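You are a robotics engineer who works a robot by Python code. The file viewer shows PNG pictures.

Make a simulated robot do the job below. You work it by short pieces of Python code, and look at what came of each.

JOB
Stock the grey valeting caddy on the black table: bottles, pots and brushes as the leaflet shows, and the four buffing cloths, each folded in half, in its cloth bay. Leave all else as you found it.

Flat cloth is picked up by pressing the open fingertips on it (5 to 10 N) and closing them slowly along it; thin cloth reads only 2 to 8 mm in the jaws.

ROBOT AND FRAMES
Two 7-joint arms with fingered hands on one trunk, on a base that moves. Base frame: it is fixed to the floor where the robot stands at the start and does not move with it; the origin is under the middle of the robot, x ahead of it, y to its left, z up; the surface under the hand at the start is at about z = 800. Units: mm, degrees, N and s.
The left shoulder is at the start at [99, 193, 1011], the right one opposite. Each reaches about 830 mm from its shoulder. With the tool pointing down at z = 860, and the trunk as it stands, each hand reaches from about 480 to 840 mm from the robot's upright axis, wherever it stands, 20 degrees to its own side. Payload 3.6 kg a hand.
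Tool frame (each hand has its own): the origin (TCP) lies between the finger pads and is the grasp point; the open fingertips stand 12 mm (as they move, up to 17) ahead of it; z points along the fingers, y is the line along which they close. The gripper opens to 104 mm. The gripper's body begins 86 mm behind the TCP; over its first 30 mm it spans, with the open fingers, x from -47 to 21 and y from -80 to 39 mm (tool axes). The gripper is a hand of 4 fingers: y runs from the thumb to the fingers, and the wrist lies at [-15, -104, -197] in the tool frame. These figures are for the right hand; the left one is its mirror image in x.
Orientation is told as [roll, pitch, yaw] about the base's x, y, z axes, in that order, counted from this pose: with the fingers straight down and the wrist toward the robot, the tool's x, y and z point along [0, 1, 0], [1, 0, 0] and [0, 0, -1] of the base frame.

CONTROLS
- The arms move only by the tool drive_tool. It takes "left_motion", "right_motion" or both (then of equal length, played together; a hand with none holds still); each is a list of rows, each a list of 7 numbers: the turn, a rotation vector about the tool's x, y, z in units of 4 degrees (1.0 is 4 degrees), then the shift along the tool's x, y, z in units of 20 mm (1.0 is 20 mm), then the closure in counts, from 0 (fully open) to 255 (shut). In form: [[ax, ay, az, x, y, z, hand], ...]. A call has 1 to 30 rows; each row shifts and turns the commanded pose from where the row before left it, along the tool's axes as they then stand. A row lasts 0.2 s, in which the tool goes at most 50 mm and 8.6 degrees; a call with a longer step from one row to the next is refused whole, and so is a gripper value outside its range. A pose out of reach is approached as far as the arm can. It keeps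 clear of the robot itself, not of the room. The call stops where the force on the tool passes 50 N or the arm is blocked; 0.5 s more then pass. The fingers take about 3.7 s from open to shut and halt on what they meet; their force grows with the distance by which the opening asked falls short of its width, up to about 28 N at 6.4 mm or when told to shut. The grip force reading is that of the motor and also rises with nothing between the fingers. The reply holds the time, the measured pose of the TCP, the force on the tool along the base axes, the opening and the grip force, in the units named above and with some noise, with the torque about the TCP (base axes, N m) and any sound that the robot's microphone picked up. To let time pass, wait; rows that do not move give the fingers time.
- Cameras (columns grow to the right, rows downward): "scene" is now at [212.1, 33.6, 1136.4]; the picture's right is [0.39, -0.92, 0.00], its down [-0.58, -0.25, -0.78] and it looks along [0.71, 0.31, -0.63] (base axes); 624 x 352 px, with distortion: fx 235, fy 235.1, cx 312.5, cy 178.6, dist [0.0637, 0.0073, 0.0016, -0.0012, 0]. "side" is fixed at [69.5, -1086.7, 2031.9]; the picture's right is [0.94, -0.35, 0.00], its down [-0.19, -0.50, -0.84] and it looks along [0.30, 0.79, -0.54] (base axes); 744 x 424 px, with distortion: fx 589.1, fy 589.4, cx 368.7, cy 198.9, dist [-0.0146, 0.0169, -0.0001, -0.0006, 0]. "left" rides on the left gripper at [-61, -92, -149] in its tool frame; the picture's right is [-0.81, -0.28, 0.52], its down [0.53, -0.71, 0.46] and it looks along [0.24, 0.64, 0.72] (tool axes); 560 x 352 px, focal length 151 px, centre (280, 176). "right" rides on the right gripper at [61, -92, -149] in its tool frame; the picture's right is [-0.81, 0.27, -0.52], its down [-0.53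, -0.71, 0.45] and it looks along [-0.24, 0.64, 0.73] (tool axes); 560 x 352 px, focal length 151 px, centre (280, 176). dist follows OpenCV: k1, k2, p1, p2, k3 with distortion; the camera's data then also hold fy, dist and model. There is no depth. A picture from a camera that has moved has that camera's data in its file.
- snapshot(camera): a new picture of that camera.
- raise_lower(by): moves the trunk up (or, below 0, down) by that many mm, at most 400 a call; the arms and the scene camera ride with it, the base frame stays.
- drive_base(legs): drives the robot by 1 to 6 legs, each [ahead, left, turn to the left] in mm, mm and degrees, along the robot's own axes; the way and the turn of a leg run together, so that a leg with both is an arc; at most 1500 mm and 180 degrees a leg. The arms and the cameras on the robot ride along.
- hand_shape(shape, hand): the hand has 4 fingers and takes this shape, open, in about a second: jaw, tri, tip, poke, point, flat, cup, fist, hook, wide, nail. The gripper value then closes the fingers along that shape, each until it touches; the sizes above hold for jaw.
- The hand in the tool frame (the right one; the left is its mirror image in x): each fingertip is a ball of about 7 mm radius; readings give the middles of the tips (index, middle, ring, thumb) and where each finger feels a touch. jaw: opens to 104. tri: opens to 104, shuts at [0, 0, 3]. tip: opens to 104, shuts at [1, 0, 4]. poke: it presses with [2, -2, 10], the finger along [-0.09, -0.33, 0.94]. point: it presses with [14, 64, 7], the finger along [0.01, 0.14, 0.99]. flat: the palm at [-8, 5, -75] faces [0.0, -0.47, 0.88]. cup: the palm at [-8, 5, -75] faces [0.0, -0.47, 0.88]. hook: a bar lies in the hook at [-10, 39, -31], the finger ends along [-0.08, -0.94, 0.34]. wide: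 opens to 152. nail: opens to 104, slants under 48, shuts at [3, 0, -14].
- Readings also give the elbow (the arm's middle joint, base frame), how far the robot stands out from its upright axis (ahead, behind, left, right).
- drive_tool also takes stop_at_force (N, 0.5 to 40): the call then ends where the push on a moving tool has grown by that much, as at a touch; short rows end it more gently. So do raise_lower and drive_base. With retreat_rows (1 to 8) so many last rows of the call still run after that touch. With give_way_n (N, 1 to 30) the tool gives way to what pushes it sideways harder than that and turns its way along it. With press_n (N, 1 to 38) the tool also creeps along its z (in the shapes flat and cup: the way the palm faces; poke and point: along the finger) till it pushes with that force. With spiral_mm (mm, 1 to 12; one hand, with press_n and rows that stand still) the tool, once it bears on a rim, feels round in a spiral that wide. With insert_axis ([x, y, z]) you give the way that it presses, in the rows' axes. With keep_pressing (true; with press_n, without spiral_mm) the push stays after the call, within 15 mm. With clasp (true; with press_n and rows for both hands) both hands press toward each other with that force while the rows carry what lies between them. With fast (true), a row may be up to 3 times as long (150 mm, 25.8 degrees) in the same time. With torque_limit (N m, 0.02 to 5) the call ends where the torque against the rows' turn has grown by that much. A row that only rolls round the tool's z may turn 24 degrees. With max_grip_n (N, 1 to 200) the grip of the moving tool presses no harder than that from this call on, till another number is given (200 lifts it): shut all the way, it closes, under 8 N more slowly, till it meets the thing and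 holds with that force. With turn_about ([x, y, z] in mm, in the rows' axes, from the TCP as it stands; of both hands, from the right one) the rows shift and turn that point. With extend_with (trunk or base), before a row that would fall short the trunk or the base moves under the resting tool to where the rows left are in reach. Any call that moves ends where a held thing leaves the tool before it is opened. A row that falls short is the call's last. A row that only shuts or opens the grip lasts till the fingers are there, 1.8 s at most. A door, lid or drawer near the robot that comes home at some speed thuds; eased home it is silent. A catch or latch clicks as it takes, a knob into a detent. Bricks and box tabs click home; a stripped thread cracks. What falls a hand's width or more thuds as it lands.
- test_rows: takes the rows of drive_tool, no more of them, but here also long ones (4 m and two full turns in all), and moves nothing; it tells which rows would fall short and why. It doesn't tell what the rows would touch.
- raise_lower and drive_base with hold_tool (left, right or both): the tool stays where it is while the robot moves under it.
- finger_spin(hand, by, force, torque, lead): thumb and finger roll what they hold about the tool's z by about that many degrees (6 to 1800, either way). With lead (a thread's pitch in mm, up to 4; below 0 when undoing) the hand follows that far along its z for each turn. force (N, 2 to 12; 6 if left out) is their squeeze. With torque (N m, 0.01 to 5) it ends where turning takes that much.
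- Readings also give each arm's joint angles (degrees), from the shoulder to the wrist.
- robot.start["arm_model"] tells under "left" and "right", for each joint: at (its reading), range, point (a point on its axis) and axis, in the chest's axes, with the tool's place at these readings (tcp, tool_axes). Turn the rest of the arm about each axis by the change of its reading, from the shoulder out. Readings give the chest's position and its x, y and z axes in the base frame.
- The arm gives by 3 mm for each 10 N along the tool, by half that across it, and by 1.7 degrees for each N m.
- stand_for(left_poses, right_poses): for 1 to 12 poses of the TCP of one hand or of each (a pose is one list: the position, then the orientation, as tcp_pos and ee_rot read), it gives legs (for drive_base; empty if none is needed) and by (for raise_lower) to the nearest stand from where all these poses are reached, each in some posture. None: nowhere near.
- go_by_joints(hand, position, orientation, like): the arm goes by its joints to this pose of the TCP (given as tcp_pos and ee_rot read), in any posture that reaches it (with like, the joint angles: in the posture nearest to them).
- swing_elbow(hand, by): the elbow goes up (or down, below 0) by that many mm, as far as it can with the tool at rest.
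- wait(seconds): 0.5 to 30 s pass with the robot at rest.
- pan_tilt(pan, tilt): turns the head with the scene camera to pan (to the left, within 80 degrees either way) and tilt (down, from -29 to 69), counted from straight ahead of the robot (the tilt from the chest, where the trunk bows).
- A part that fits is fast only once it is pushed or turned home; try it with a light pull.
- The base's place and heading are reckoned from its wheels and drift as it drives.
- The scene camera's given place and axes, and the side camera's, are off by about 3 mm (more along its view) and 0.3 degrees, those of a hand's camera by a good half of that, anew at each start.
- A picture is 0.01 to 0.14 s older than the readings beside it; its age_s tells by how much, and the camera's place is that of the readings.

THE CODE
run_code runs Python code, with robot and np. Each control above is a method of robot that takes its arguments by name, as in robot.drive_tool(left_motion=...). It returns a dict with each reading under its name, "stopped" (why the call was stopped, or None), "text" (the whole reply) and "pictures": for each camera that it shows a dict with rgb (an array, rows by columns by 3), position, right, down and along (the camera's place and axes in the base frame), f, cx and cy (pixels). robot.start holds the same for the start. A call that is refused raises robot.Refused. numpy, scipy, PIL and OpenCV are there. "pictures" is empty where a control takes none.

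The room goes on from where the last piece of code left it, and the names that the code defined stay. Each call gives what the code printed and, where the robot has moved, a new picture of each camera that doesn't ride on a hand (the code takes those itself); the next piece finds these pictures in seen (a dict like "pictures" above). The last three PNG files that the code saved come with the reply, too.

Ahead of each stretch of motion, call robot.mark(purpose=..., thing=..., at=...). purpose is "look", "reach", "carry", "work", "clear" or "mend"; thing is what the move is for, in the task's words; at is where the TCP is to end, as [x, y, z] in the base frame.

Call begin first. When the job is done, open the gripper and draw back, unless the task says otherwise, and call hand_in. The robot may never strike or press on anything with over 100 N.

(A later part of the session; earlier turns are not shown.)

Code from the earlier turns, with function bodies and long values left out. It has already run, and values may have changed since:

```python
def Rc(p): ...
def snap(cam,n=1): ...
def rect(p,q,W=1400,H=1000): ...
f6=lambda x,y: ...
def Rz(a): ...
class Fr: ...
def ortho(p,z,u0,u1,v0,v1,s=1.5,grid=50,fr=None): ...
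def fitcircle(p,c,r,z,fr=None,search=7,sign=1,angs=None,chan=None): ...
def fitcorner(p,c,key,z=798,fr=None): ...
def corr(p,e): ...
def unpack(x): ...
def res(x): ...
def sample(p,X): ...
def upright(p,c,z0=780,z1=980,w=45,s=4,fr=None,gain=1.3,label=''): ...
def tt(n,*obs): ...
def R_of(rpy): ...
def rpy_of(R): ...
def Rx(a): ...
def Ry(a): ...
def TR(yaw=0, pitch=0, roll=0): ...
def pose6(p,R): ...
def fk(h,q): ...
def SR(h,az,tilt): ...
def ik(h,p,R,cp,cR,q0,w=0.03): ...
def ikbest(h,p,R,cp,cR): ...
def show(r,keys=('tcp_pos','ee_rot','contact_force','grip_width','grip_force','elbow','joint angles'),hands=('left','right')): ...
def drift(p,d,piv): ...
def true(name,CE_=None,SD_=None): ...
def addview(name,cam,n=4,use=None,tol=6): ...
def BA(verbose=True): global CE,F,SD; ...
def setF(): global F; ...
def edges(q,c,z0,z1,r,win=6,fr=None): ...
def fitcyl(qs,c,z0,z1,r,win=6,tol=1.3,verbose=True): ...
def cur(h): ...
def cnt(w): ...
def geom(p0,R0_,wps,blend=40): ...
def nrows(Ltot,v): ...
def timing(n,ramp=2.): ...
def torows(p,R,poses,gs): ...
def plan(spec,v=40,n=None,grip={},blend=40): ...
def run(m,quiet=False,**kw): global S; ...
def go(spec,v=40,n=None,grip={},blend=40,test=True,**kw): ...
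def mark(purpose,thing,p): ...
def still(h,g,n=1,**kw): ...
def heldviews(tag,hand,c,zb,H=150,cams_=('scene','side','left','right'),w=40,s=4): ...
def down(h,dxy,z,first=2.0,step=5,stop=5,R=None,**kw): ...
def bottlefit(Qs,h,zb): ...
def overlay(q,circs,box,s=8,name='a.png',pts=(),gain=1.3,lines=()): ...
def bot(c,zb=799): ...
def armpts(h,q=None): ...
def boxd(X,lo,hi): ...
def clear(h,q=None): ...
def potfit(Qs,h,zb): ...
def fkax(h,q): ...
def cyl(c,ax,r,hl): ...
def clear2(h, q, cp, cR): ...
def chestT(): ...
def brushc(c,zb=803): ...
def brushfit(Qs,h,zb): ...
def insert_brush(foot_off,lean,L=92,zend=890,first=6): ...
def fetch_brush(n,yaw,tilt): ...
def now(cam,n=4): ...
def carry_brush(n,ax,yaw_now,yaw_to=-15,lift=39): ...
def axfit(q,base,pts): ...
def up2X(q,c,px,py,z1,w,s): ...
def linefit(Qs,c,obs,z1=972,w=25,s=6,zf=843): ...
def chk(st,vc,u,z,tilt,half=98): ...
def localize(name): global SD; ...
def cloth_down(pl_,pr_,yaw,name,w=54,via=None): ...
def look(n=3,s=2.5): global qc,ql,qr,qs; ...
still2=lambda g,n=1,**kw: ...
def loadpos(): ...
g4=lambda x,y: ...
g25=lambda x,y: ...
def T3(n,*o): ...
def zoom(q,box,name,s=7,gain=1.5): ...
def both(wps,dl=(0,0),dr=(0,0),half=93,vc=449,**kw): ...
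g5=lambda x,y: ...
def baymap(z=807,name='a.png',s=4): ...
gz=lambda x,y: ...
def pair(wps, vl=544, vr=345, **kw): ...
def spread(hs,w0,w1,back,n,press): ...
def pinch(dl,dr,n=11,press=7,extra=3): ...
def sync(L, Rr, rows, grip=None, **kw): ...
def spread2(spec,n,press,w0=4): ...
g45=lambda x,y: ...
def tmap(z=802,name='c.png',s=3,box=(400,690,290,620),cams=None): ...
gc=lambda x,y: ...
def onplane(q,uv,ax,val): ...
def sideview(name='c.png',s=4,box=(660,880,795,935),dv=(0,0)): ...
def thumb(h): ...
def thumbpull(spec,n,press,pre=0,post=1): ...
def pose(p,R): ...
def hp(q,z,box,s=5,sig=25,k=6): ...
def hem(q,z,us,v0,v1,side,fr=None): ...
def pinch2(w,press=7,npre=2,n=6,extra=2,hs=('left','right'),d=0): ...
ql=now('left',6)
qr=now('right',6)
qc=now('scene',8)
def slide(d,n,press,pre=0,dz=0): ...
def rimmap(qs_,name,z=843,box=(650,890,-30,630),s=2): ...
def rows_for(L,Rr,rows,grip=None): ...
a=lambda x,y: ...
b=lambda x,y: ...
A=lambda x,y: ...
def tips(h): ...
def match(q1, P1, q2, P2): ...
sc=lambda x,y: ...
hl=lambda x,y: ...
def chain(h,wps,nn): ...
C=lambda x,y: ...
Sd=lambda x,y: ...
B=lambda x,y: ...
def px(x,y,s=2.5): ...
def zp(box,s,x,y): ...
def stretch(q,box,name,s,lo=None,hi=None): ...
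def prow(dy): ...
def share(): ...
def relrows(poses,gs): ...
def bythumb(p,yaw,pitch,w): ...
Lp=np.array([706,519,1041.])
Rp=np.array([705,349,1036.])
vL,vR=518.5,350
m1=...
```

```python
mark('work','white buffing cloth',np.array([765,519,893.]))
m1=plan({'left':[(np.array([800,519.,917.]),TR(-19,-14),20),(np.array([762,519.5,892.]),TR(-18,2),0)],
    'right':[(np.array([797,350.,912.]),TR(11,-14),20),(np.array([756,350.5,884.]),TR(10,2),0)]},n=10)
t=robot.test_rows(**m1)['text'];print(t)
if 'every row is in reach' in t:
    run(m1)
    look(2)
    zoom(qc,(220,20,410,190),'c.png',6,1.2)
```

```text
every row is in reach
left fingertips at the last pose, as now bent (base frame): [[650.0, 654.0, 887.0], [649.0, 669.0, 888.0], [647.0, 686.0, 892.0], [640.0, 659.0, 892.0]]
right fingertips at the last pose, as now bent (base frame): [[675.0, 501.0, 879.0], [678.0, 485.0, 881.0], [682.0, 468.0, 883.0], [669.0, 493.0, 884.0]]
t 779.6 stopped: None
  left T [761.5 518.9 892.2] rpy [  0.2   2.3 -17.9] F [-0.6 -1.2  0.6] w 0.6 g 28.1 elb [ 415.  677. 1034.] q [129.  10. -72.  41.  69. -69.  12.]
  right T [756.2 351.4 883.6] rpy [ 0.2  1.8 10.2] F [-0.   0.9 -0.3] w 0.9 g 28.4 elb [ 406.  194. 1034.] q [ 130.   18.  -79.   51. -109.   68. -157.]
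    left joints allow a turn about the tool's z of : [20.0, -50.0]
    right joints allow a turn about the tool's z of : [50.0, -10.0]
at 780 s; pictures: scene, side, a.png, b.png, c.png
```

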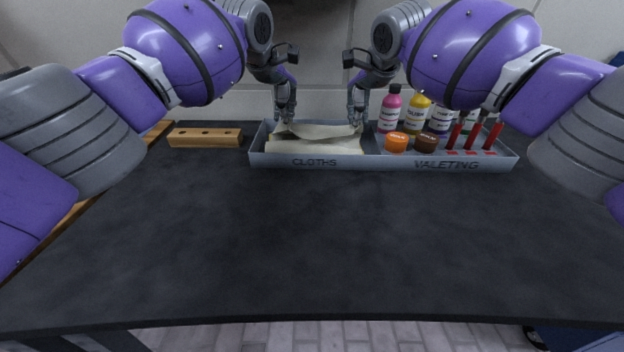

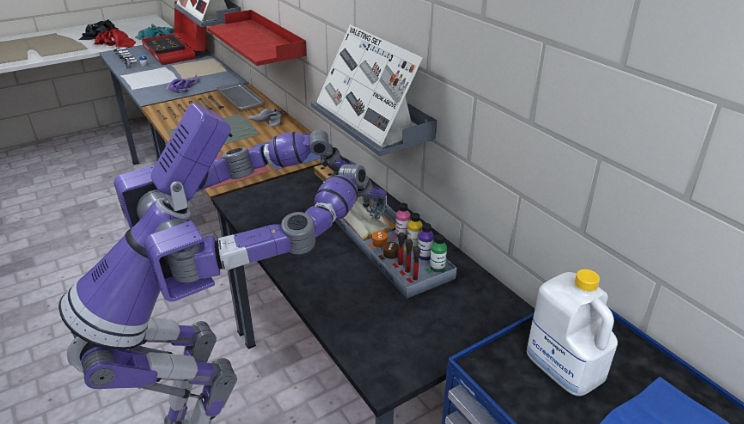

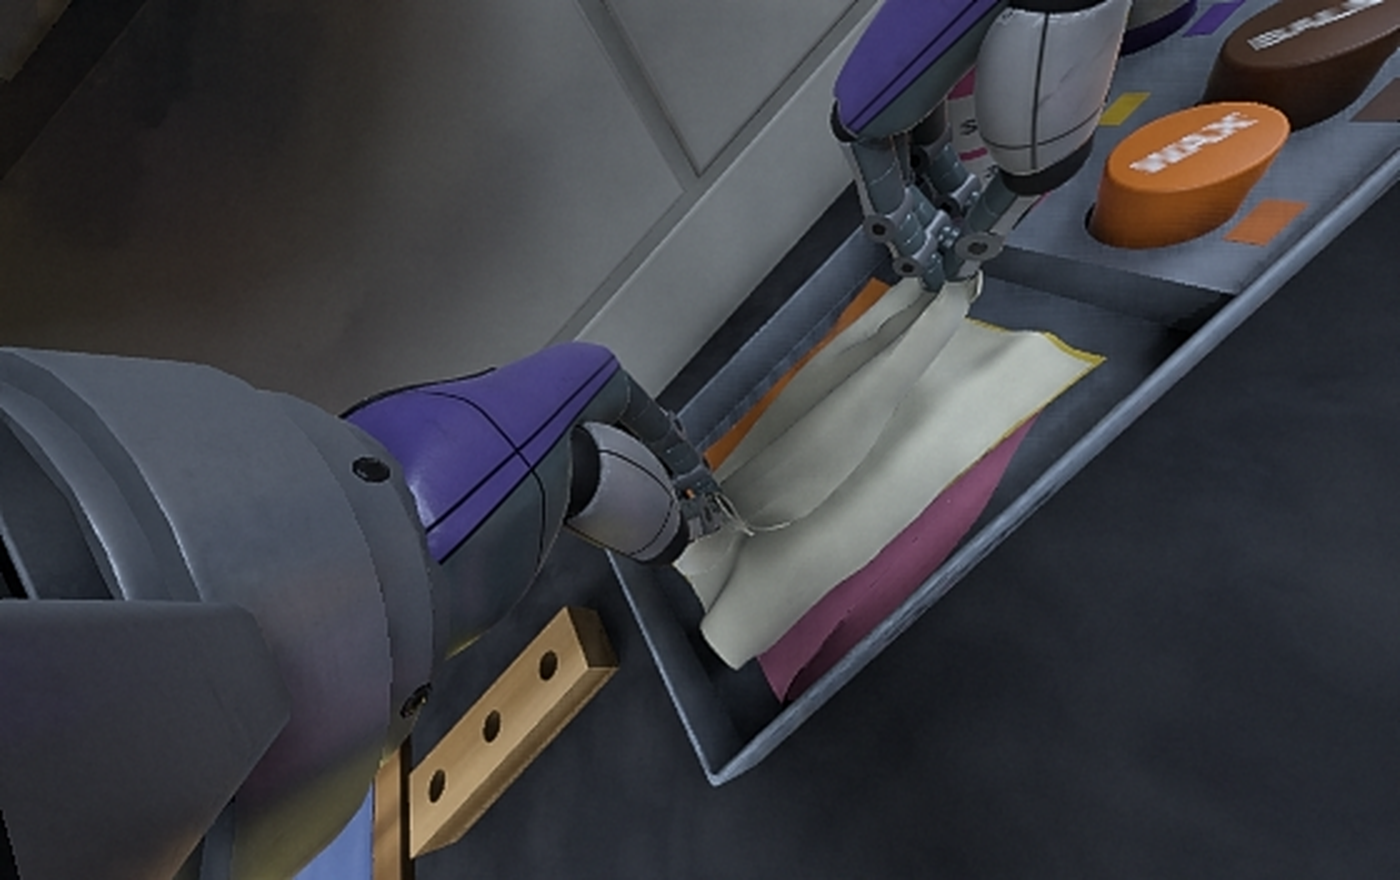

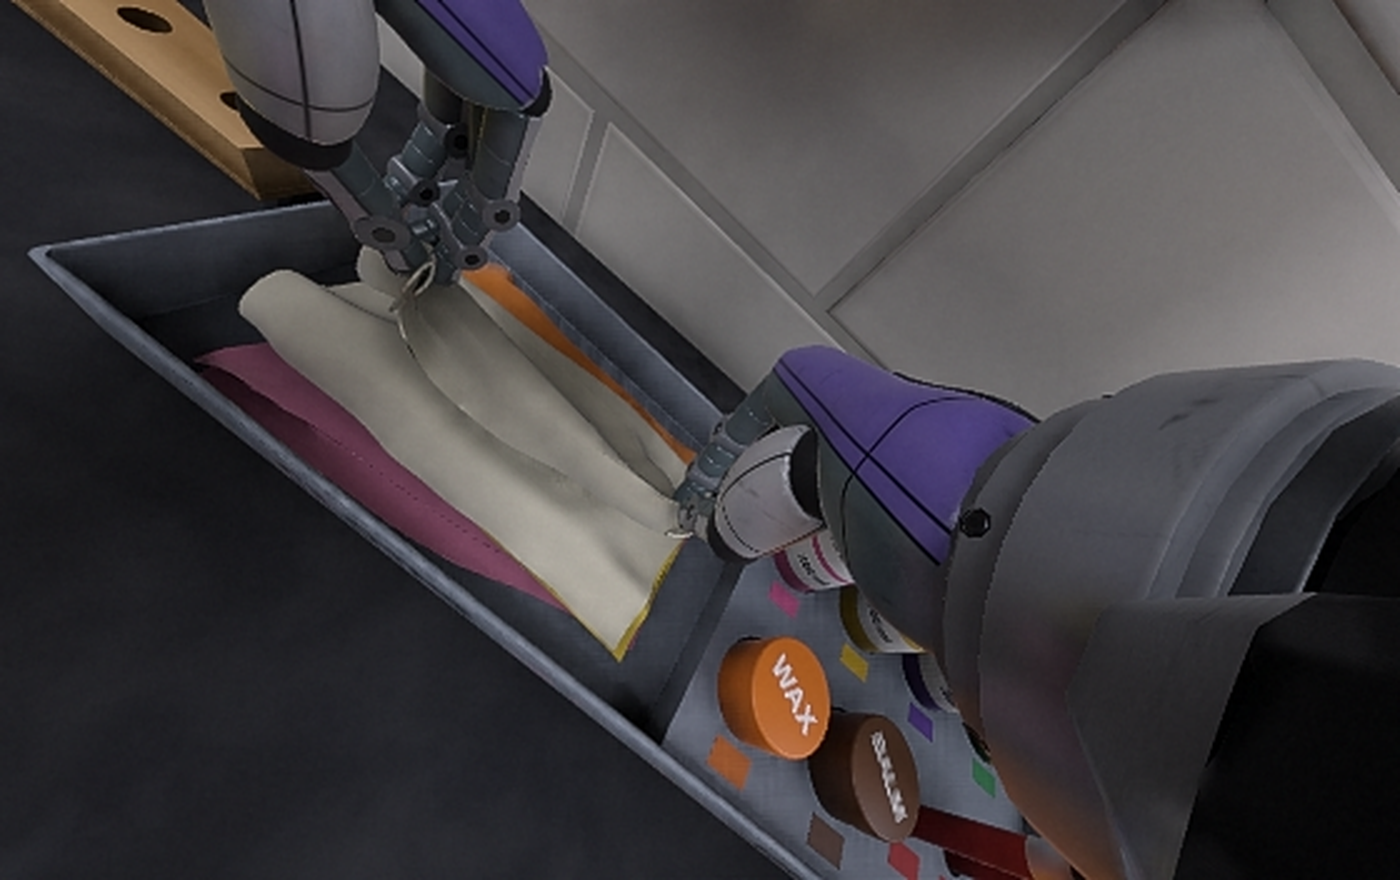

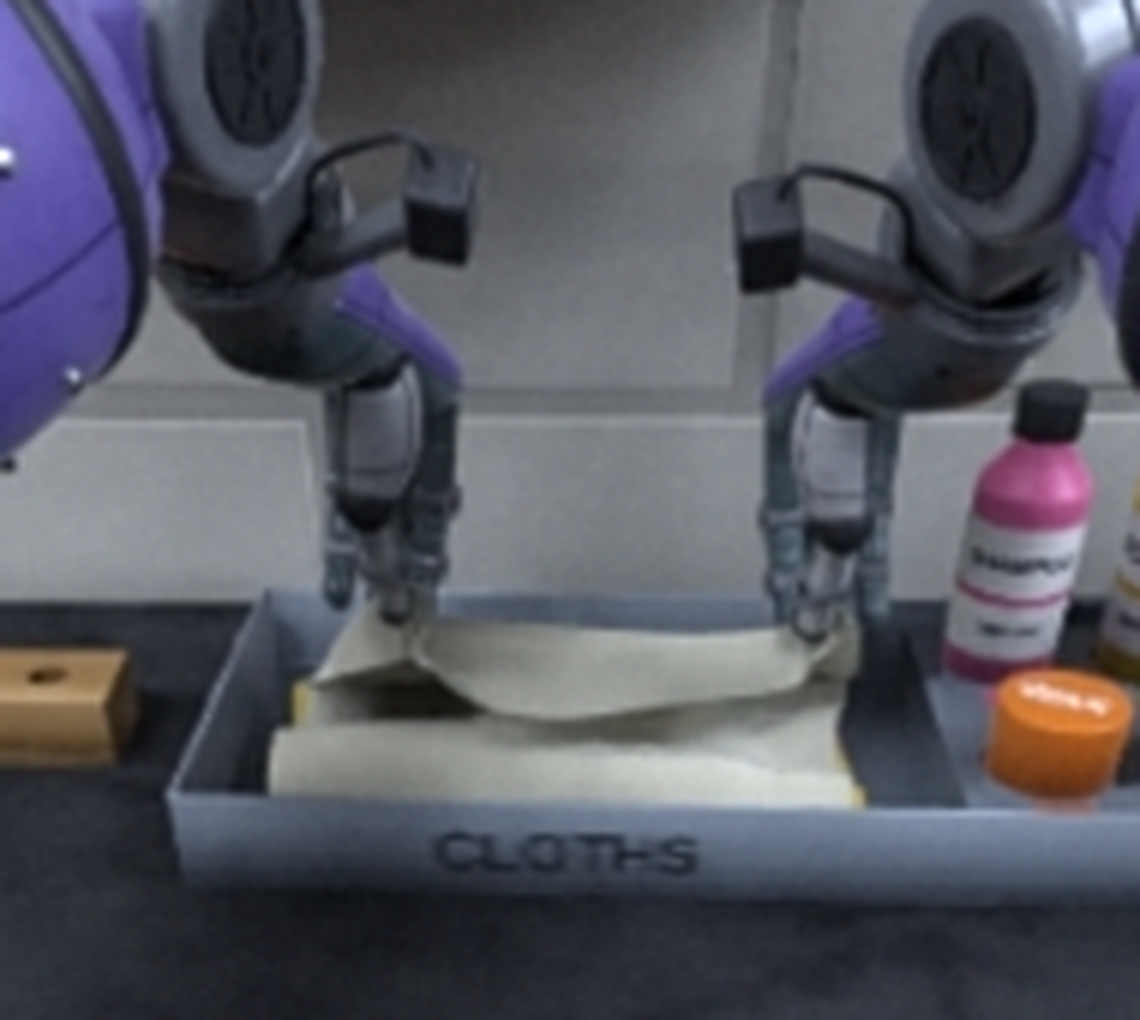

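```python
zoom(ql,(250,180,370,300),'a.png',9,1.4)
zoom(qr,(70,85,210,205),'b.png',9,1.5)
zoom(ql,(330,90,460,200),'c.png',9,1.3)
T3('BR',(ql,px(1097,362)),(qr,px(616,652)))
T3('BL',(ql,px(737,668)),(qr,px(240,308)))
T3('TL',(ql,px(706,610)),(qr,px(325,287)),(qc,zp((220,20),6,312,686)))
T3('Ltip',(ql,px(750,534)),(qr,px(392,310)),(qc,zp((220,20),6,415,657)))
```

```text
BR [702.6 326.9 808.9] [array([-0.1, -0.1]), array([-0.1,  0.1])]
BL [721.2 574.7 823. ] [array([-0.1, -0.1]), array([-0.1,  0.1])]
TL [743.9 554.6 854.9] [array([ 1.9, -3. ]), array([-5. , -6.7]), array([0.7, 1.8])]
Ltip [745.9 512.5 871.3] [array([0.2, 0.2]), array([-0. , -0.9]), array([0.2, 0.2])]
at 780 s; pictures: a.png, b.png, c.png
```

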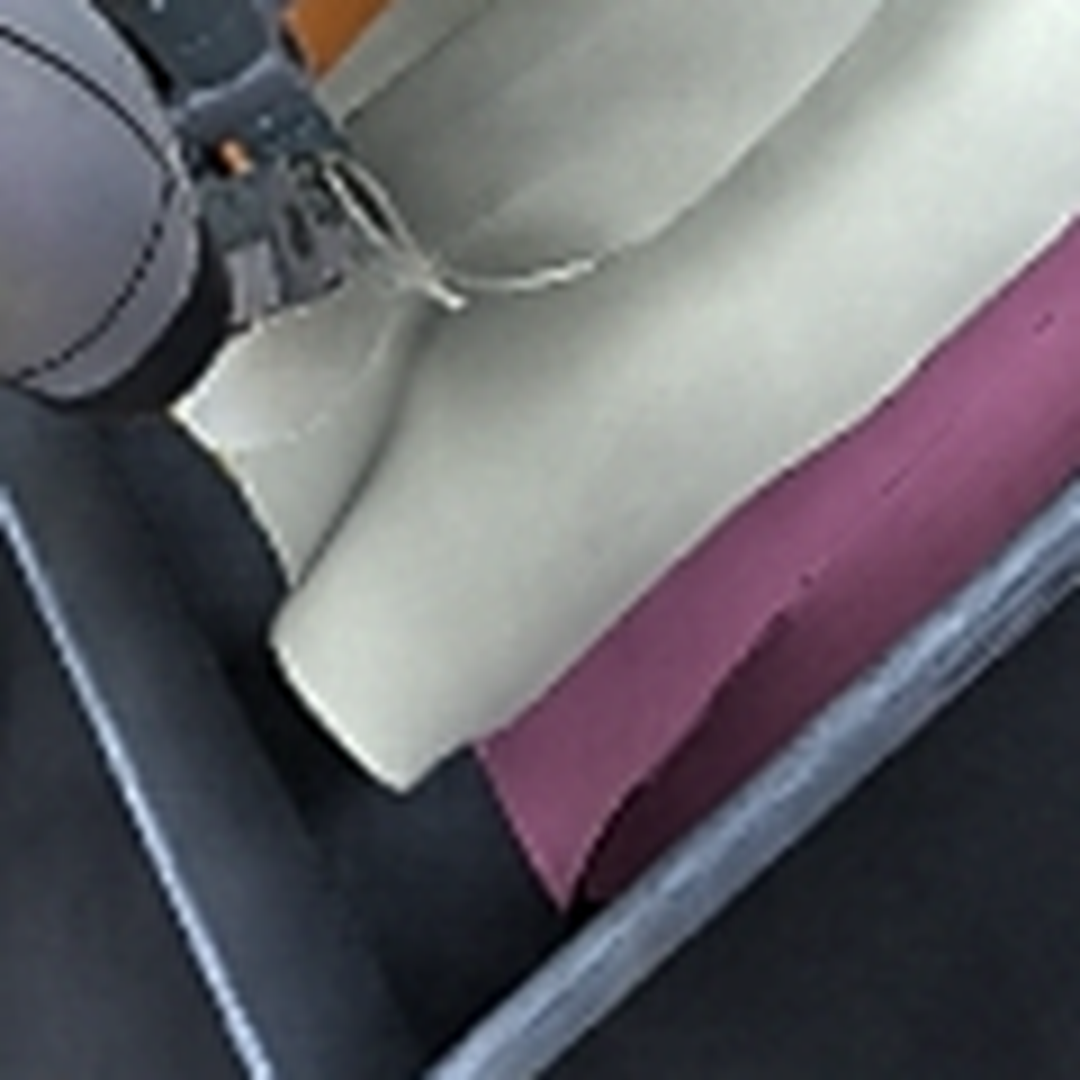

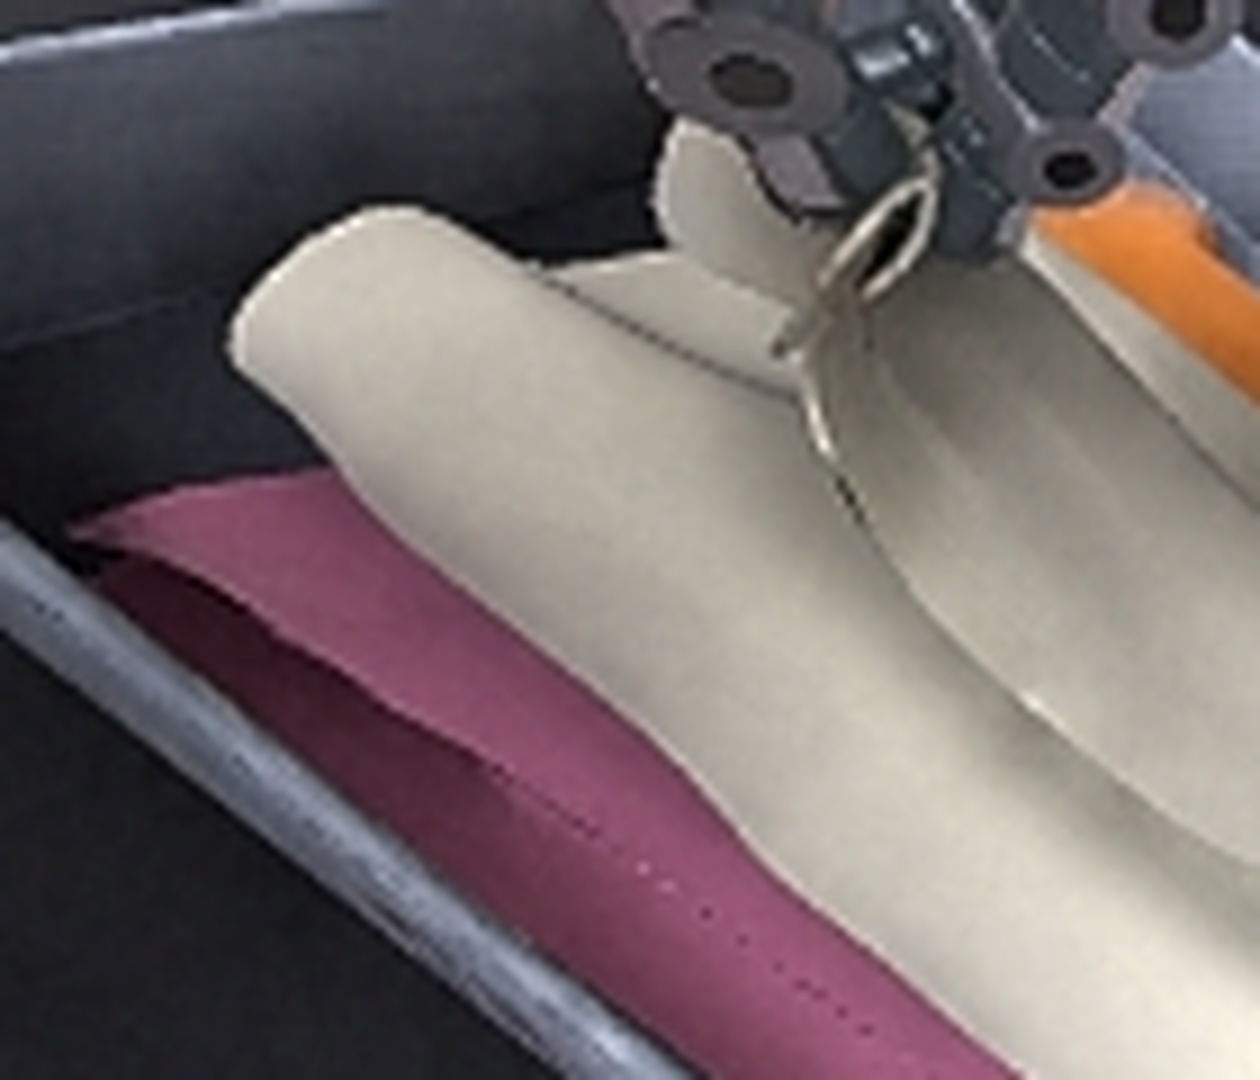

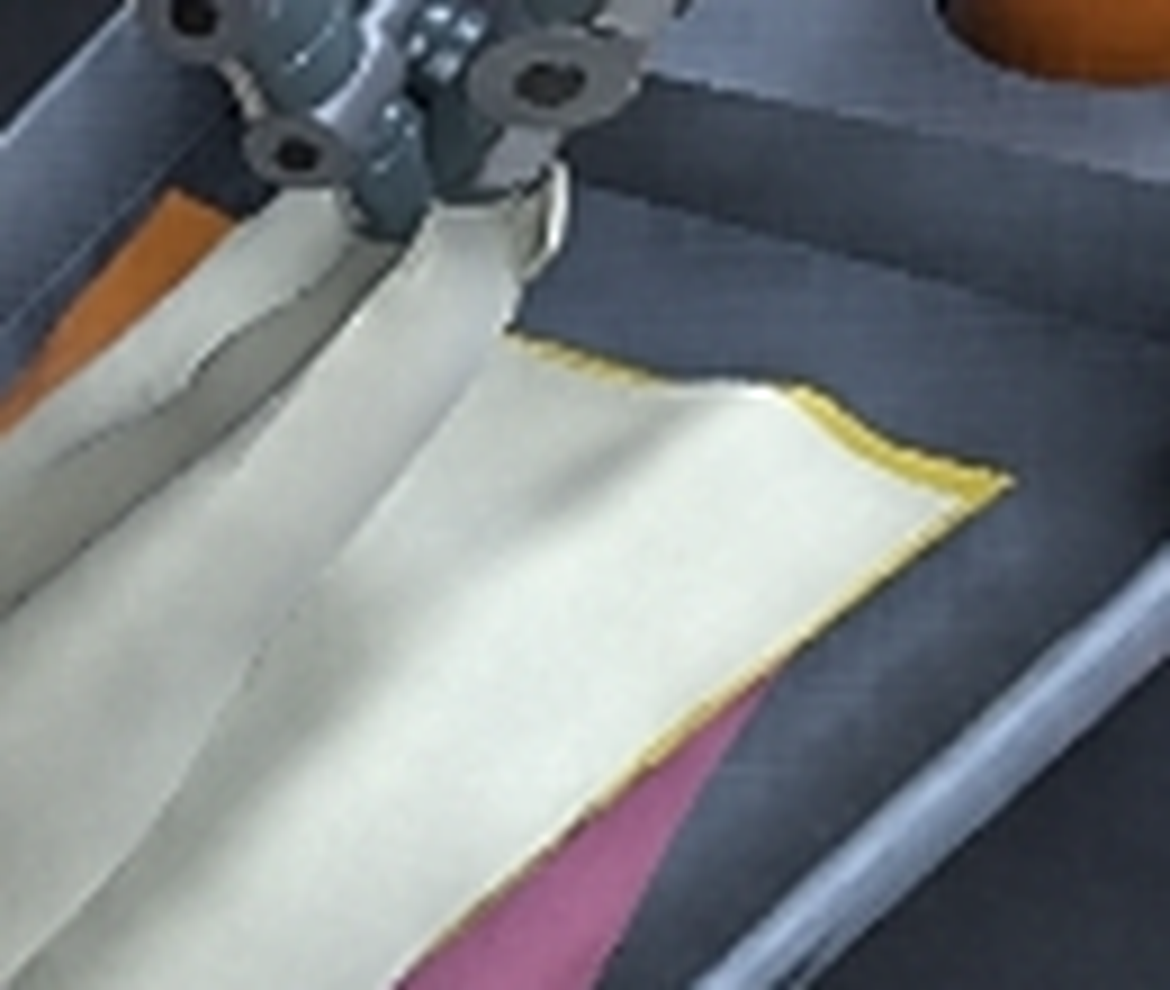

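```python
mark('work','white buffing cloth',np.array([729,521,864.]))
m1=plan({'left':[(np.array([731,521.,887.]),TR(-32,4),8),(np.array([728,521.5,866.]),TR(-36,4),0)],
    'right':[(np.array([720,352.,874.]),TR(15,4),8),(np.array([716,352.,848.]),TR(17,4),0)]},n=9)
t=robot.test_rows(**m1)['text'];print(t)
if 'every row is in reach' in t:
    run(m1)
    look(2)
    zoom(qc,(250,90,390,170),'c.png',9,1.2)
```

```text
every row is in reach
left fingertips at the last pose, as now bent (base frame): [[615.0, 647.0, 861.0], [618.0, 662.0, 861.0], [622.0, 679.0, 865.0], [607.0, 655.0, 866.0]]
right fingertips at the last pose, as now bent (base frame): [[635.0, 495.0, 843.0], [640.0, 479.0, 844.0], [646.0, 463.0, 848.0], [631.0, 487.0, 848.0]]
t 781.9 stopped: None
  left T [728.4 521.3 866.2] rpy [ -0.    3.7 -35.9] F [-0.9 -2.   0.5] w 0.6 g 28.1 elb [ 410.  714. 1007.] q [124.  17. -68.  51.  76. -71.  -4.]
  right T [715.8 351.9 847.6] rpy [-0.3  4.1 16.7] F [ 0.1  1.4 -0.1] w 0.9 g 28.1 elb [ 394.  154. 1013.] q [ 126.   26.  -80.   66. -108.   68. -156.]
    left joints allow a turn about the tool's z of : [20.0, -80.0]
    right joints allow a turn about the tool's z of : [80.0, -10.0]
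at 782 s; pictures: scene, side, a.png, b.png, c.png
```

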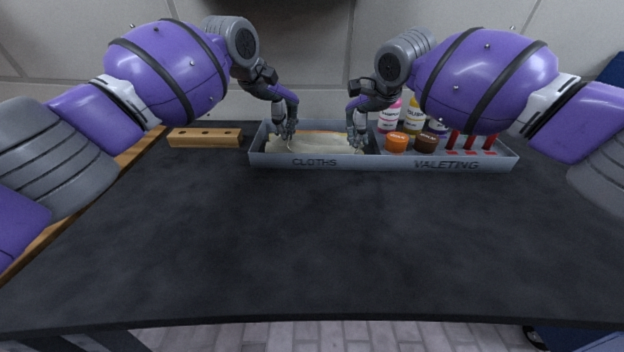

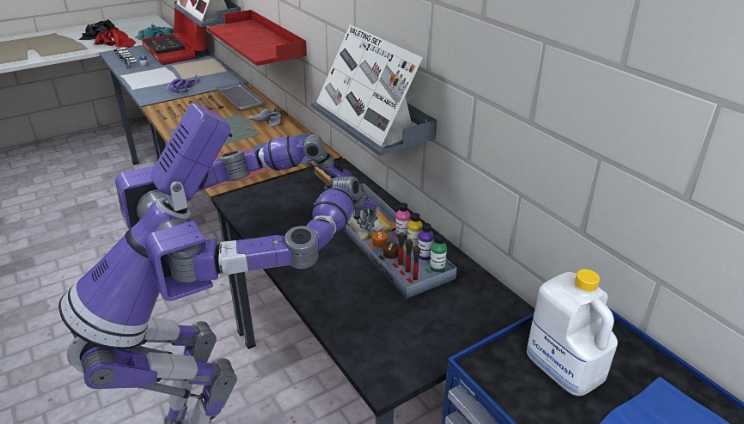

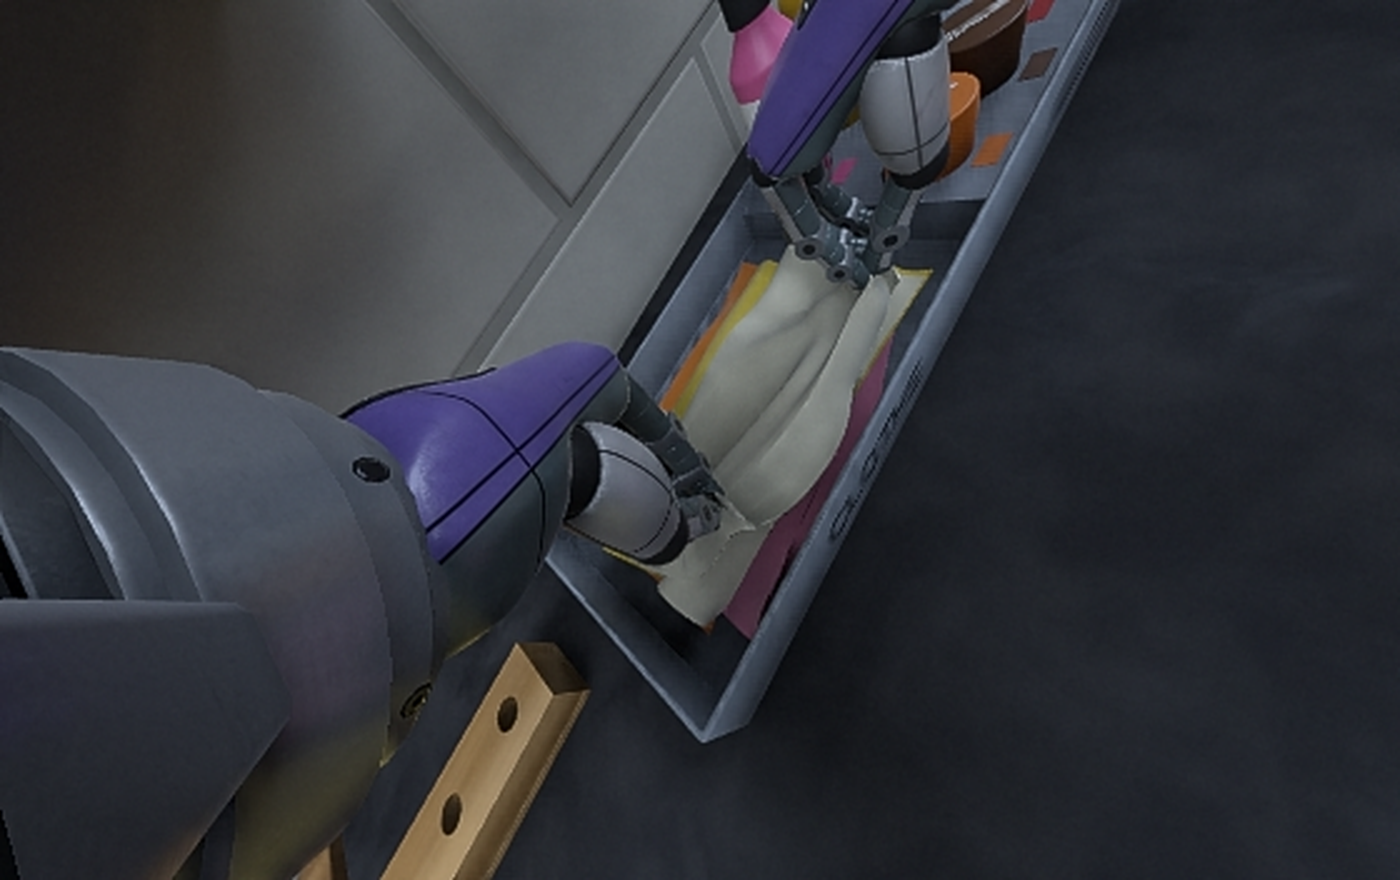

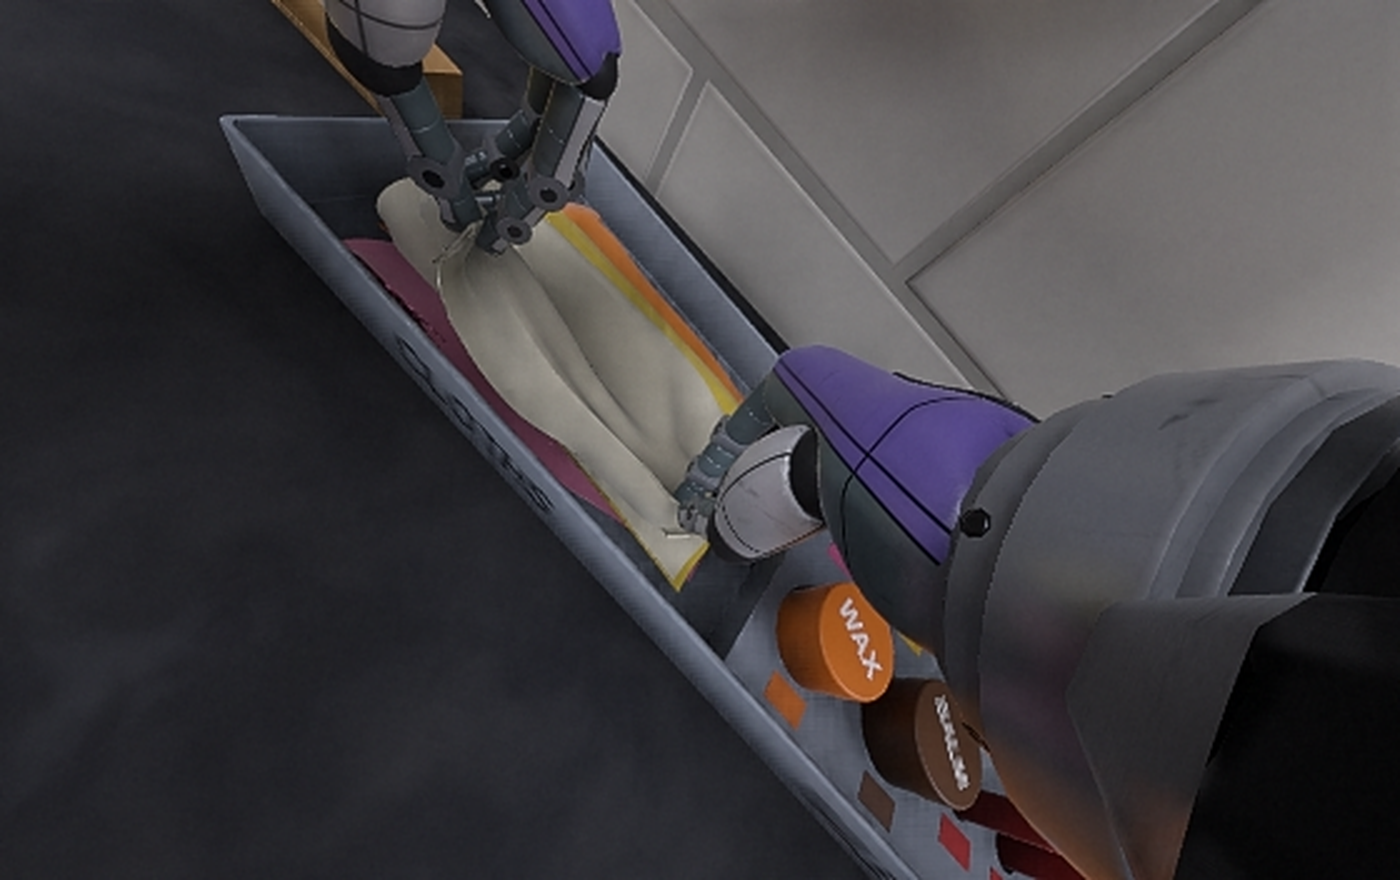

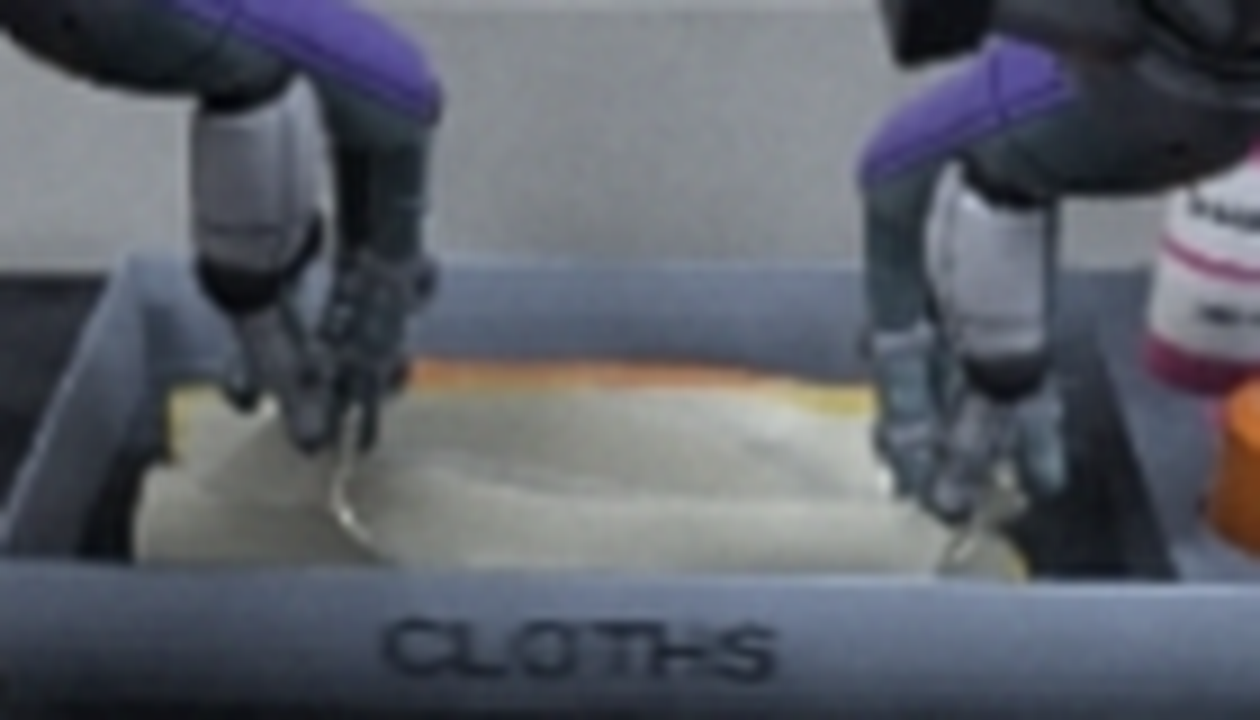

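```python
zoom(ql,(240,90,390,270),'a.png',7,1.5)
zoom(qr,(130,60,300,250),'b.png',7,1.6)
PLn=[px(*p) for p in [(757,525),(780,516),(810,490),(835,455),(848,425),(853,395)]]
PRn=[px(*p) for p in [(440,265),(438,290),(455,330),(480,370),(505,402),(535,425),(562,445),(590,478),(620,515)]]
match(ql,PLn,qr,PRn)
T3('Ltip',(ql,px(752,529)),(qr,px(434,261)))
T3('BR',(ql,px(925,273)),(qr,px(675,585)))
T3('Rtip',(ql,px(888,290)),(qr,px(664,536)))
```

```text
0.0 (np.float64(712.0), np.float64(515.0), np.float64(843.0))
0.0 (np.float64(705.0), np.float64(505.0), np.float64(838.0))
0.0 (np.float64(702.0), np.float64(485.0), np.float64(826.0))
0.0 (np.float64(694.0), np.float64(465.0), np.float64(835.0))
0.0 (np.float64(681.0), np.float64(462.0), np.float64(871.0))
0.1 (np.float64(674.0), np.float64(462.0), np.float64(900.0))
Ltip [711.7 517.7 844.5] [array([0.3, 0.2]), array([ 0.3, -0.2])]
BR [701.5 324.5 807.6] [array([0.8, 0.3]), array([ 0.7, -0.7])]
Rtip [712.8 348.6 818.5] [array([1.4, 0.6]), array([ 1.3, -1.1])]
at 782 s; pictures: a.png, b.png
```

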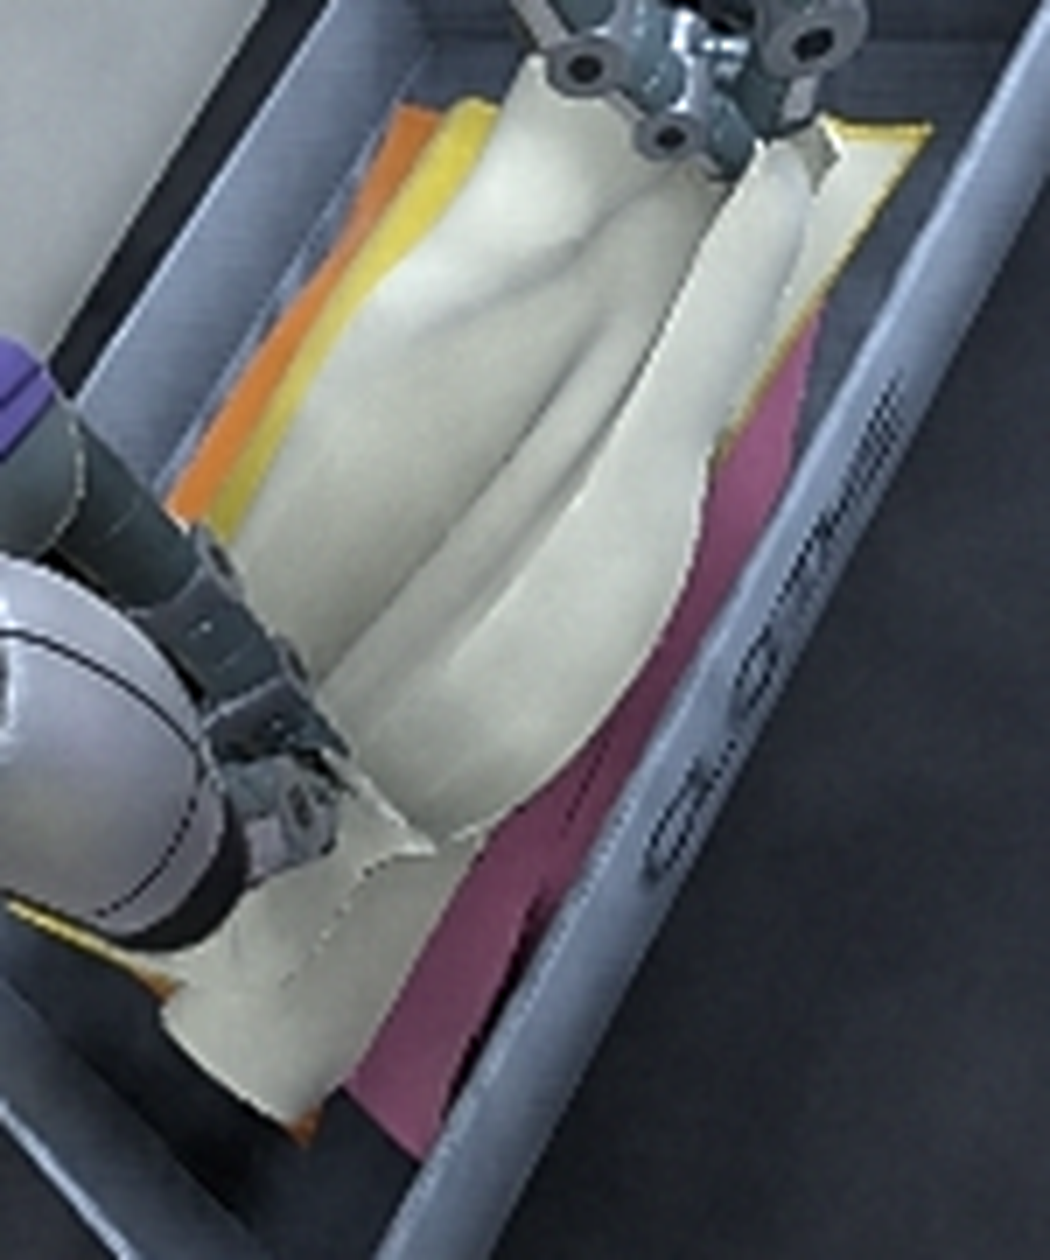

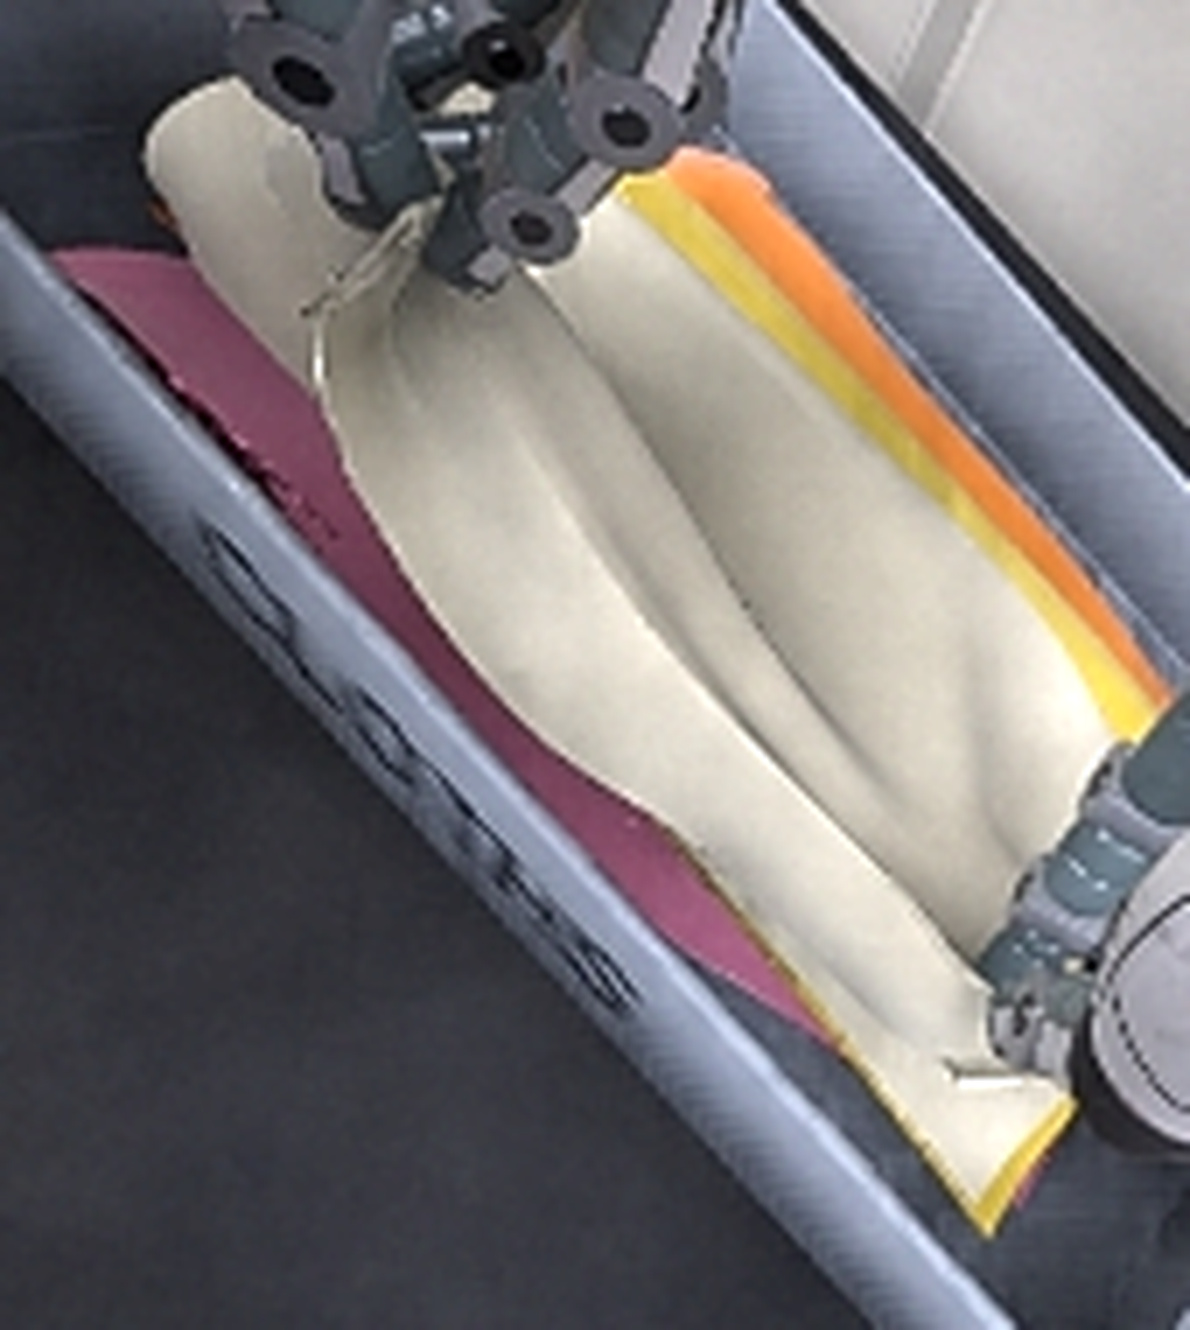

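```python
mark('clear','white buffing cloth',np.array([731,523,925.]))
m1=plan({'left':[(np.array([730,522.5,863.]),TR(-36,4),0)],'right':[(np.array([718.5,351.,844.]),TR(17,4),0)]},n=6,grip={'left':cnt(30),'right':cnt(28)})
run(m1)
m2=plan({'left':[(np.array([731,523,890.]),TR(-35,3),10),(np.array([735,528,935.]),TR(-28,-3),0)],
         'right':[(np.array([720,351,875.]),TR(16,3),10),(np.array([728,349,925.]),TR(14,-3),0)]},n=6)
print(robot.test_rows(**m2)['text'].split('\n')[0])
run(m2)
look(3)
zoom(qc,(250,90,390,170),'c.png',9,1.2)
```

```text
t 784.0 stopped: None
  left T [730.3 522.6 862.5] rpy [ -0.4   4.1 -35.9] F [-0.6 -0.4  0.6] w 31.3 g 0.0 elb [ 412.  710. 1007.] q [123.  16. -68.  50.  76. -71.  -5.]
  right T [718.7 350.7 844.2] rpy [ 0.1  4.1 17.2] F [-0.2 -0.3 -0.1] w 28.7 g 0.1 elb [ 395.  155. 1011.] q [ 125.   26.  -80.   65. -108.   67. -157.]
    left joints allow a turn about the tool's z of : [20.0, -80.0]
    right joints allow a turn about the tool's z of : [80.0, -10.0]
every row is in reach
t 785.6 stopped: None
  left T [734.6 528.6 935.5] rpy [  0.2  -3.3 -28. ] F [-0.7 -0.3  0.7] w 31.3 g 0.0 elb [ 405.  737. 1033.] q [129.  21. -68.  60.  73. -70.   9.]
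  right T [727.8 349.2 925.6] rpy [ 0.1 -2.9 14.3] F [-0.3 -0.4 -0.4] w 28.7 g 0.1 elb [ 390.  147. 1043.] q [ 132.   27.  -77.   68. -110.   69. -153.]
    left joints allow a turn about the tool's z of : [30.0, -80.0]
    right joints allow a turn about the tool's z of : [80.0, -10.0]
at 786 s; pictures: scene, side, a.png, b.png, c.png
```

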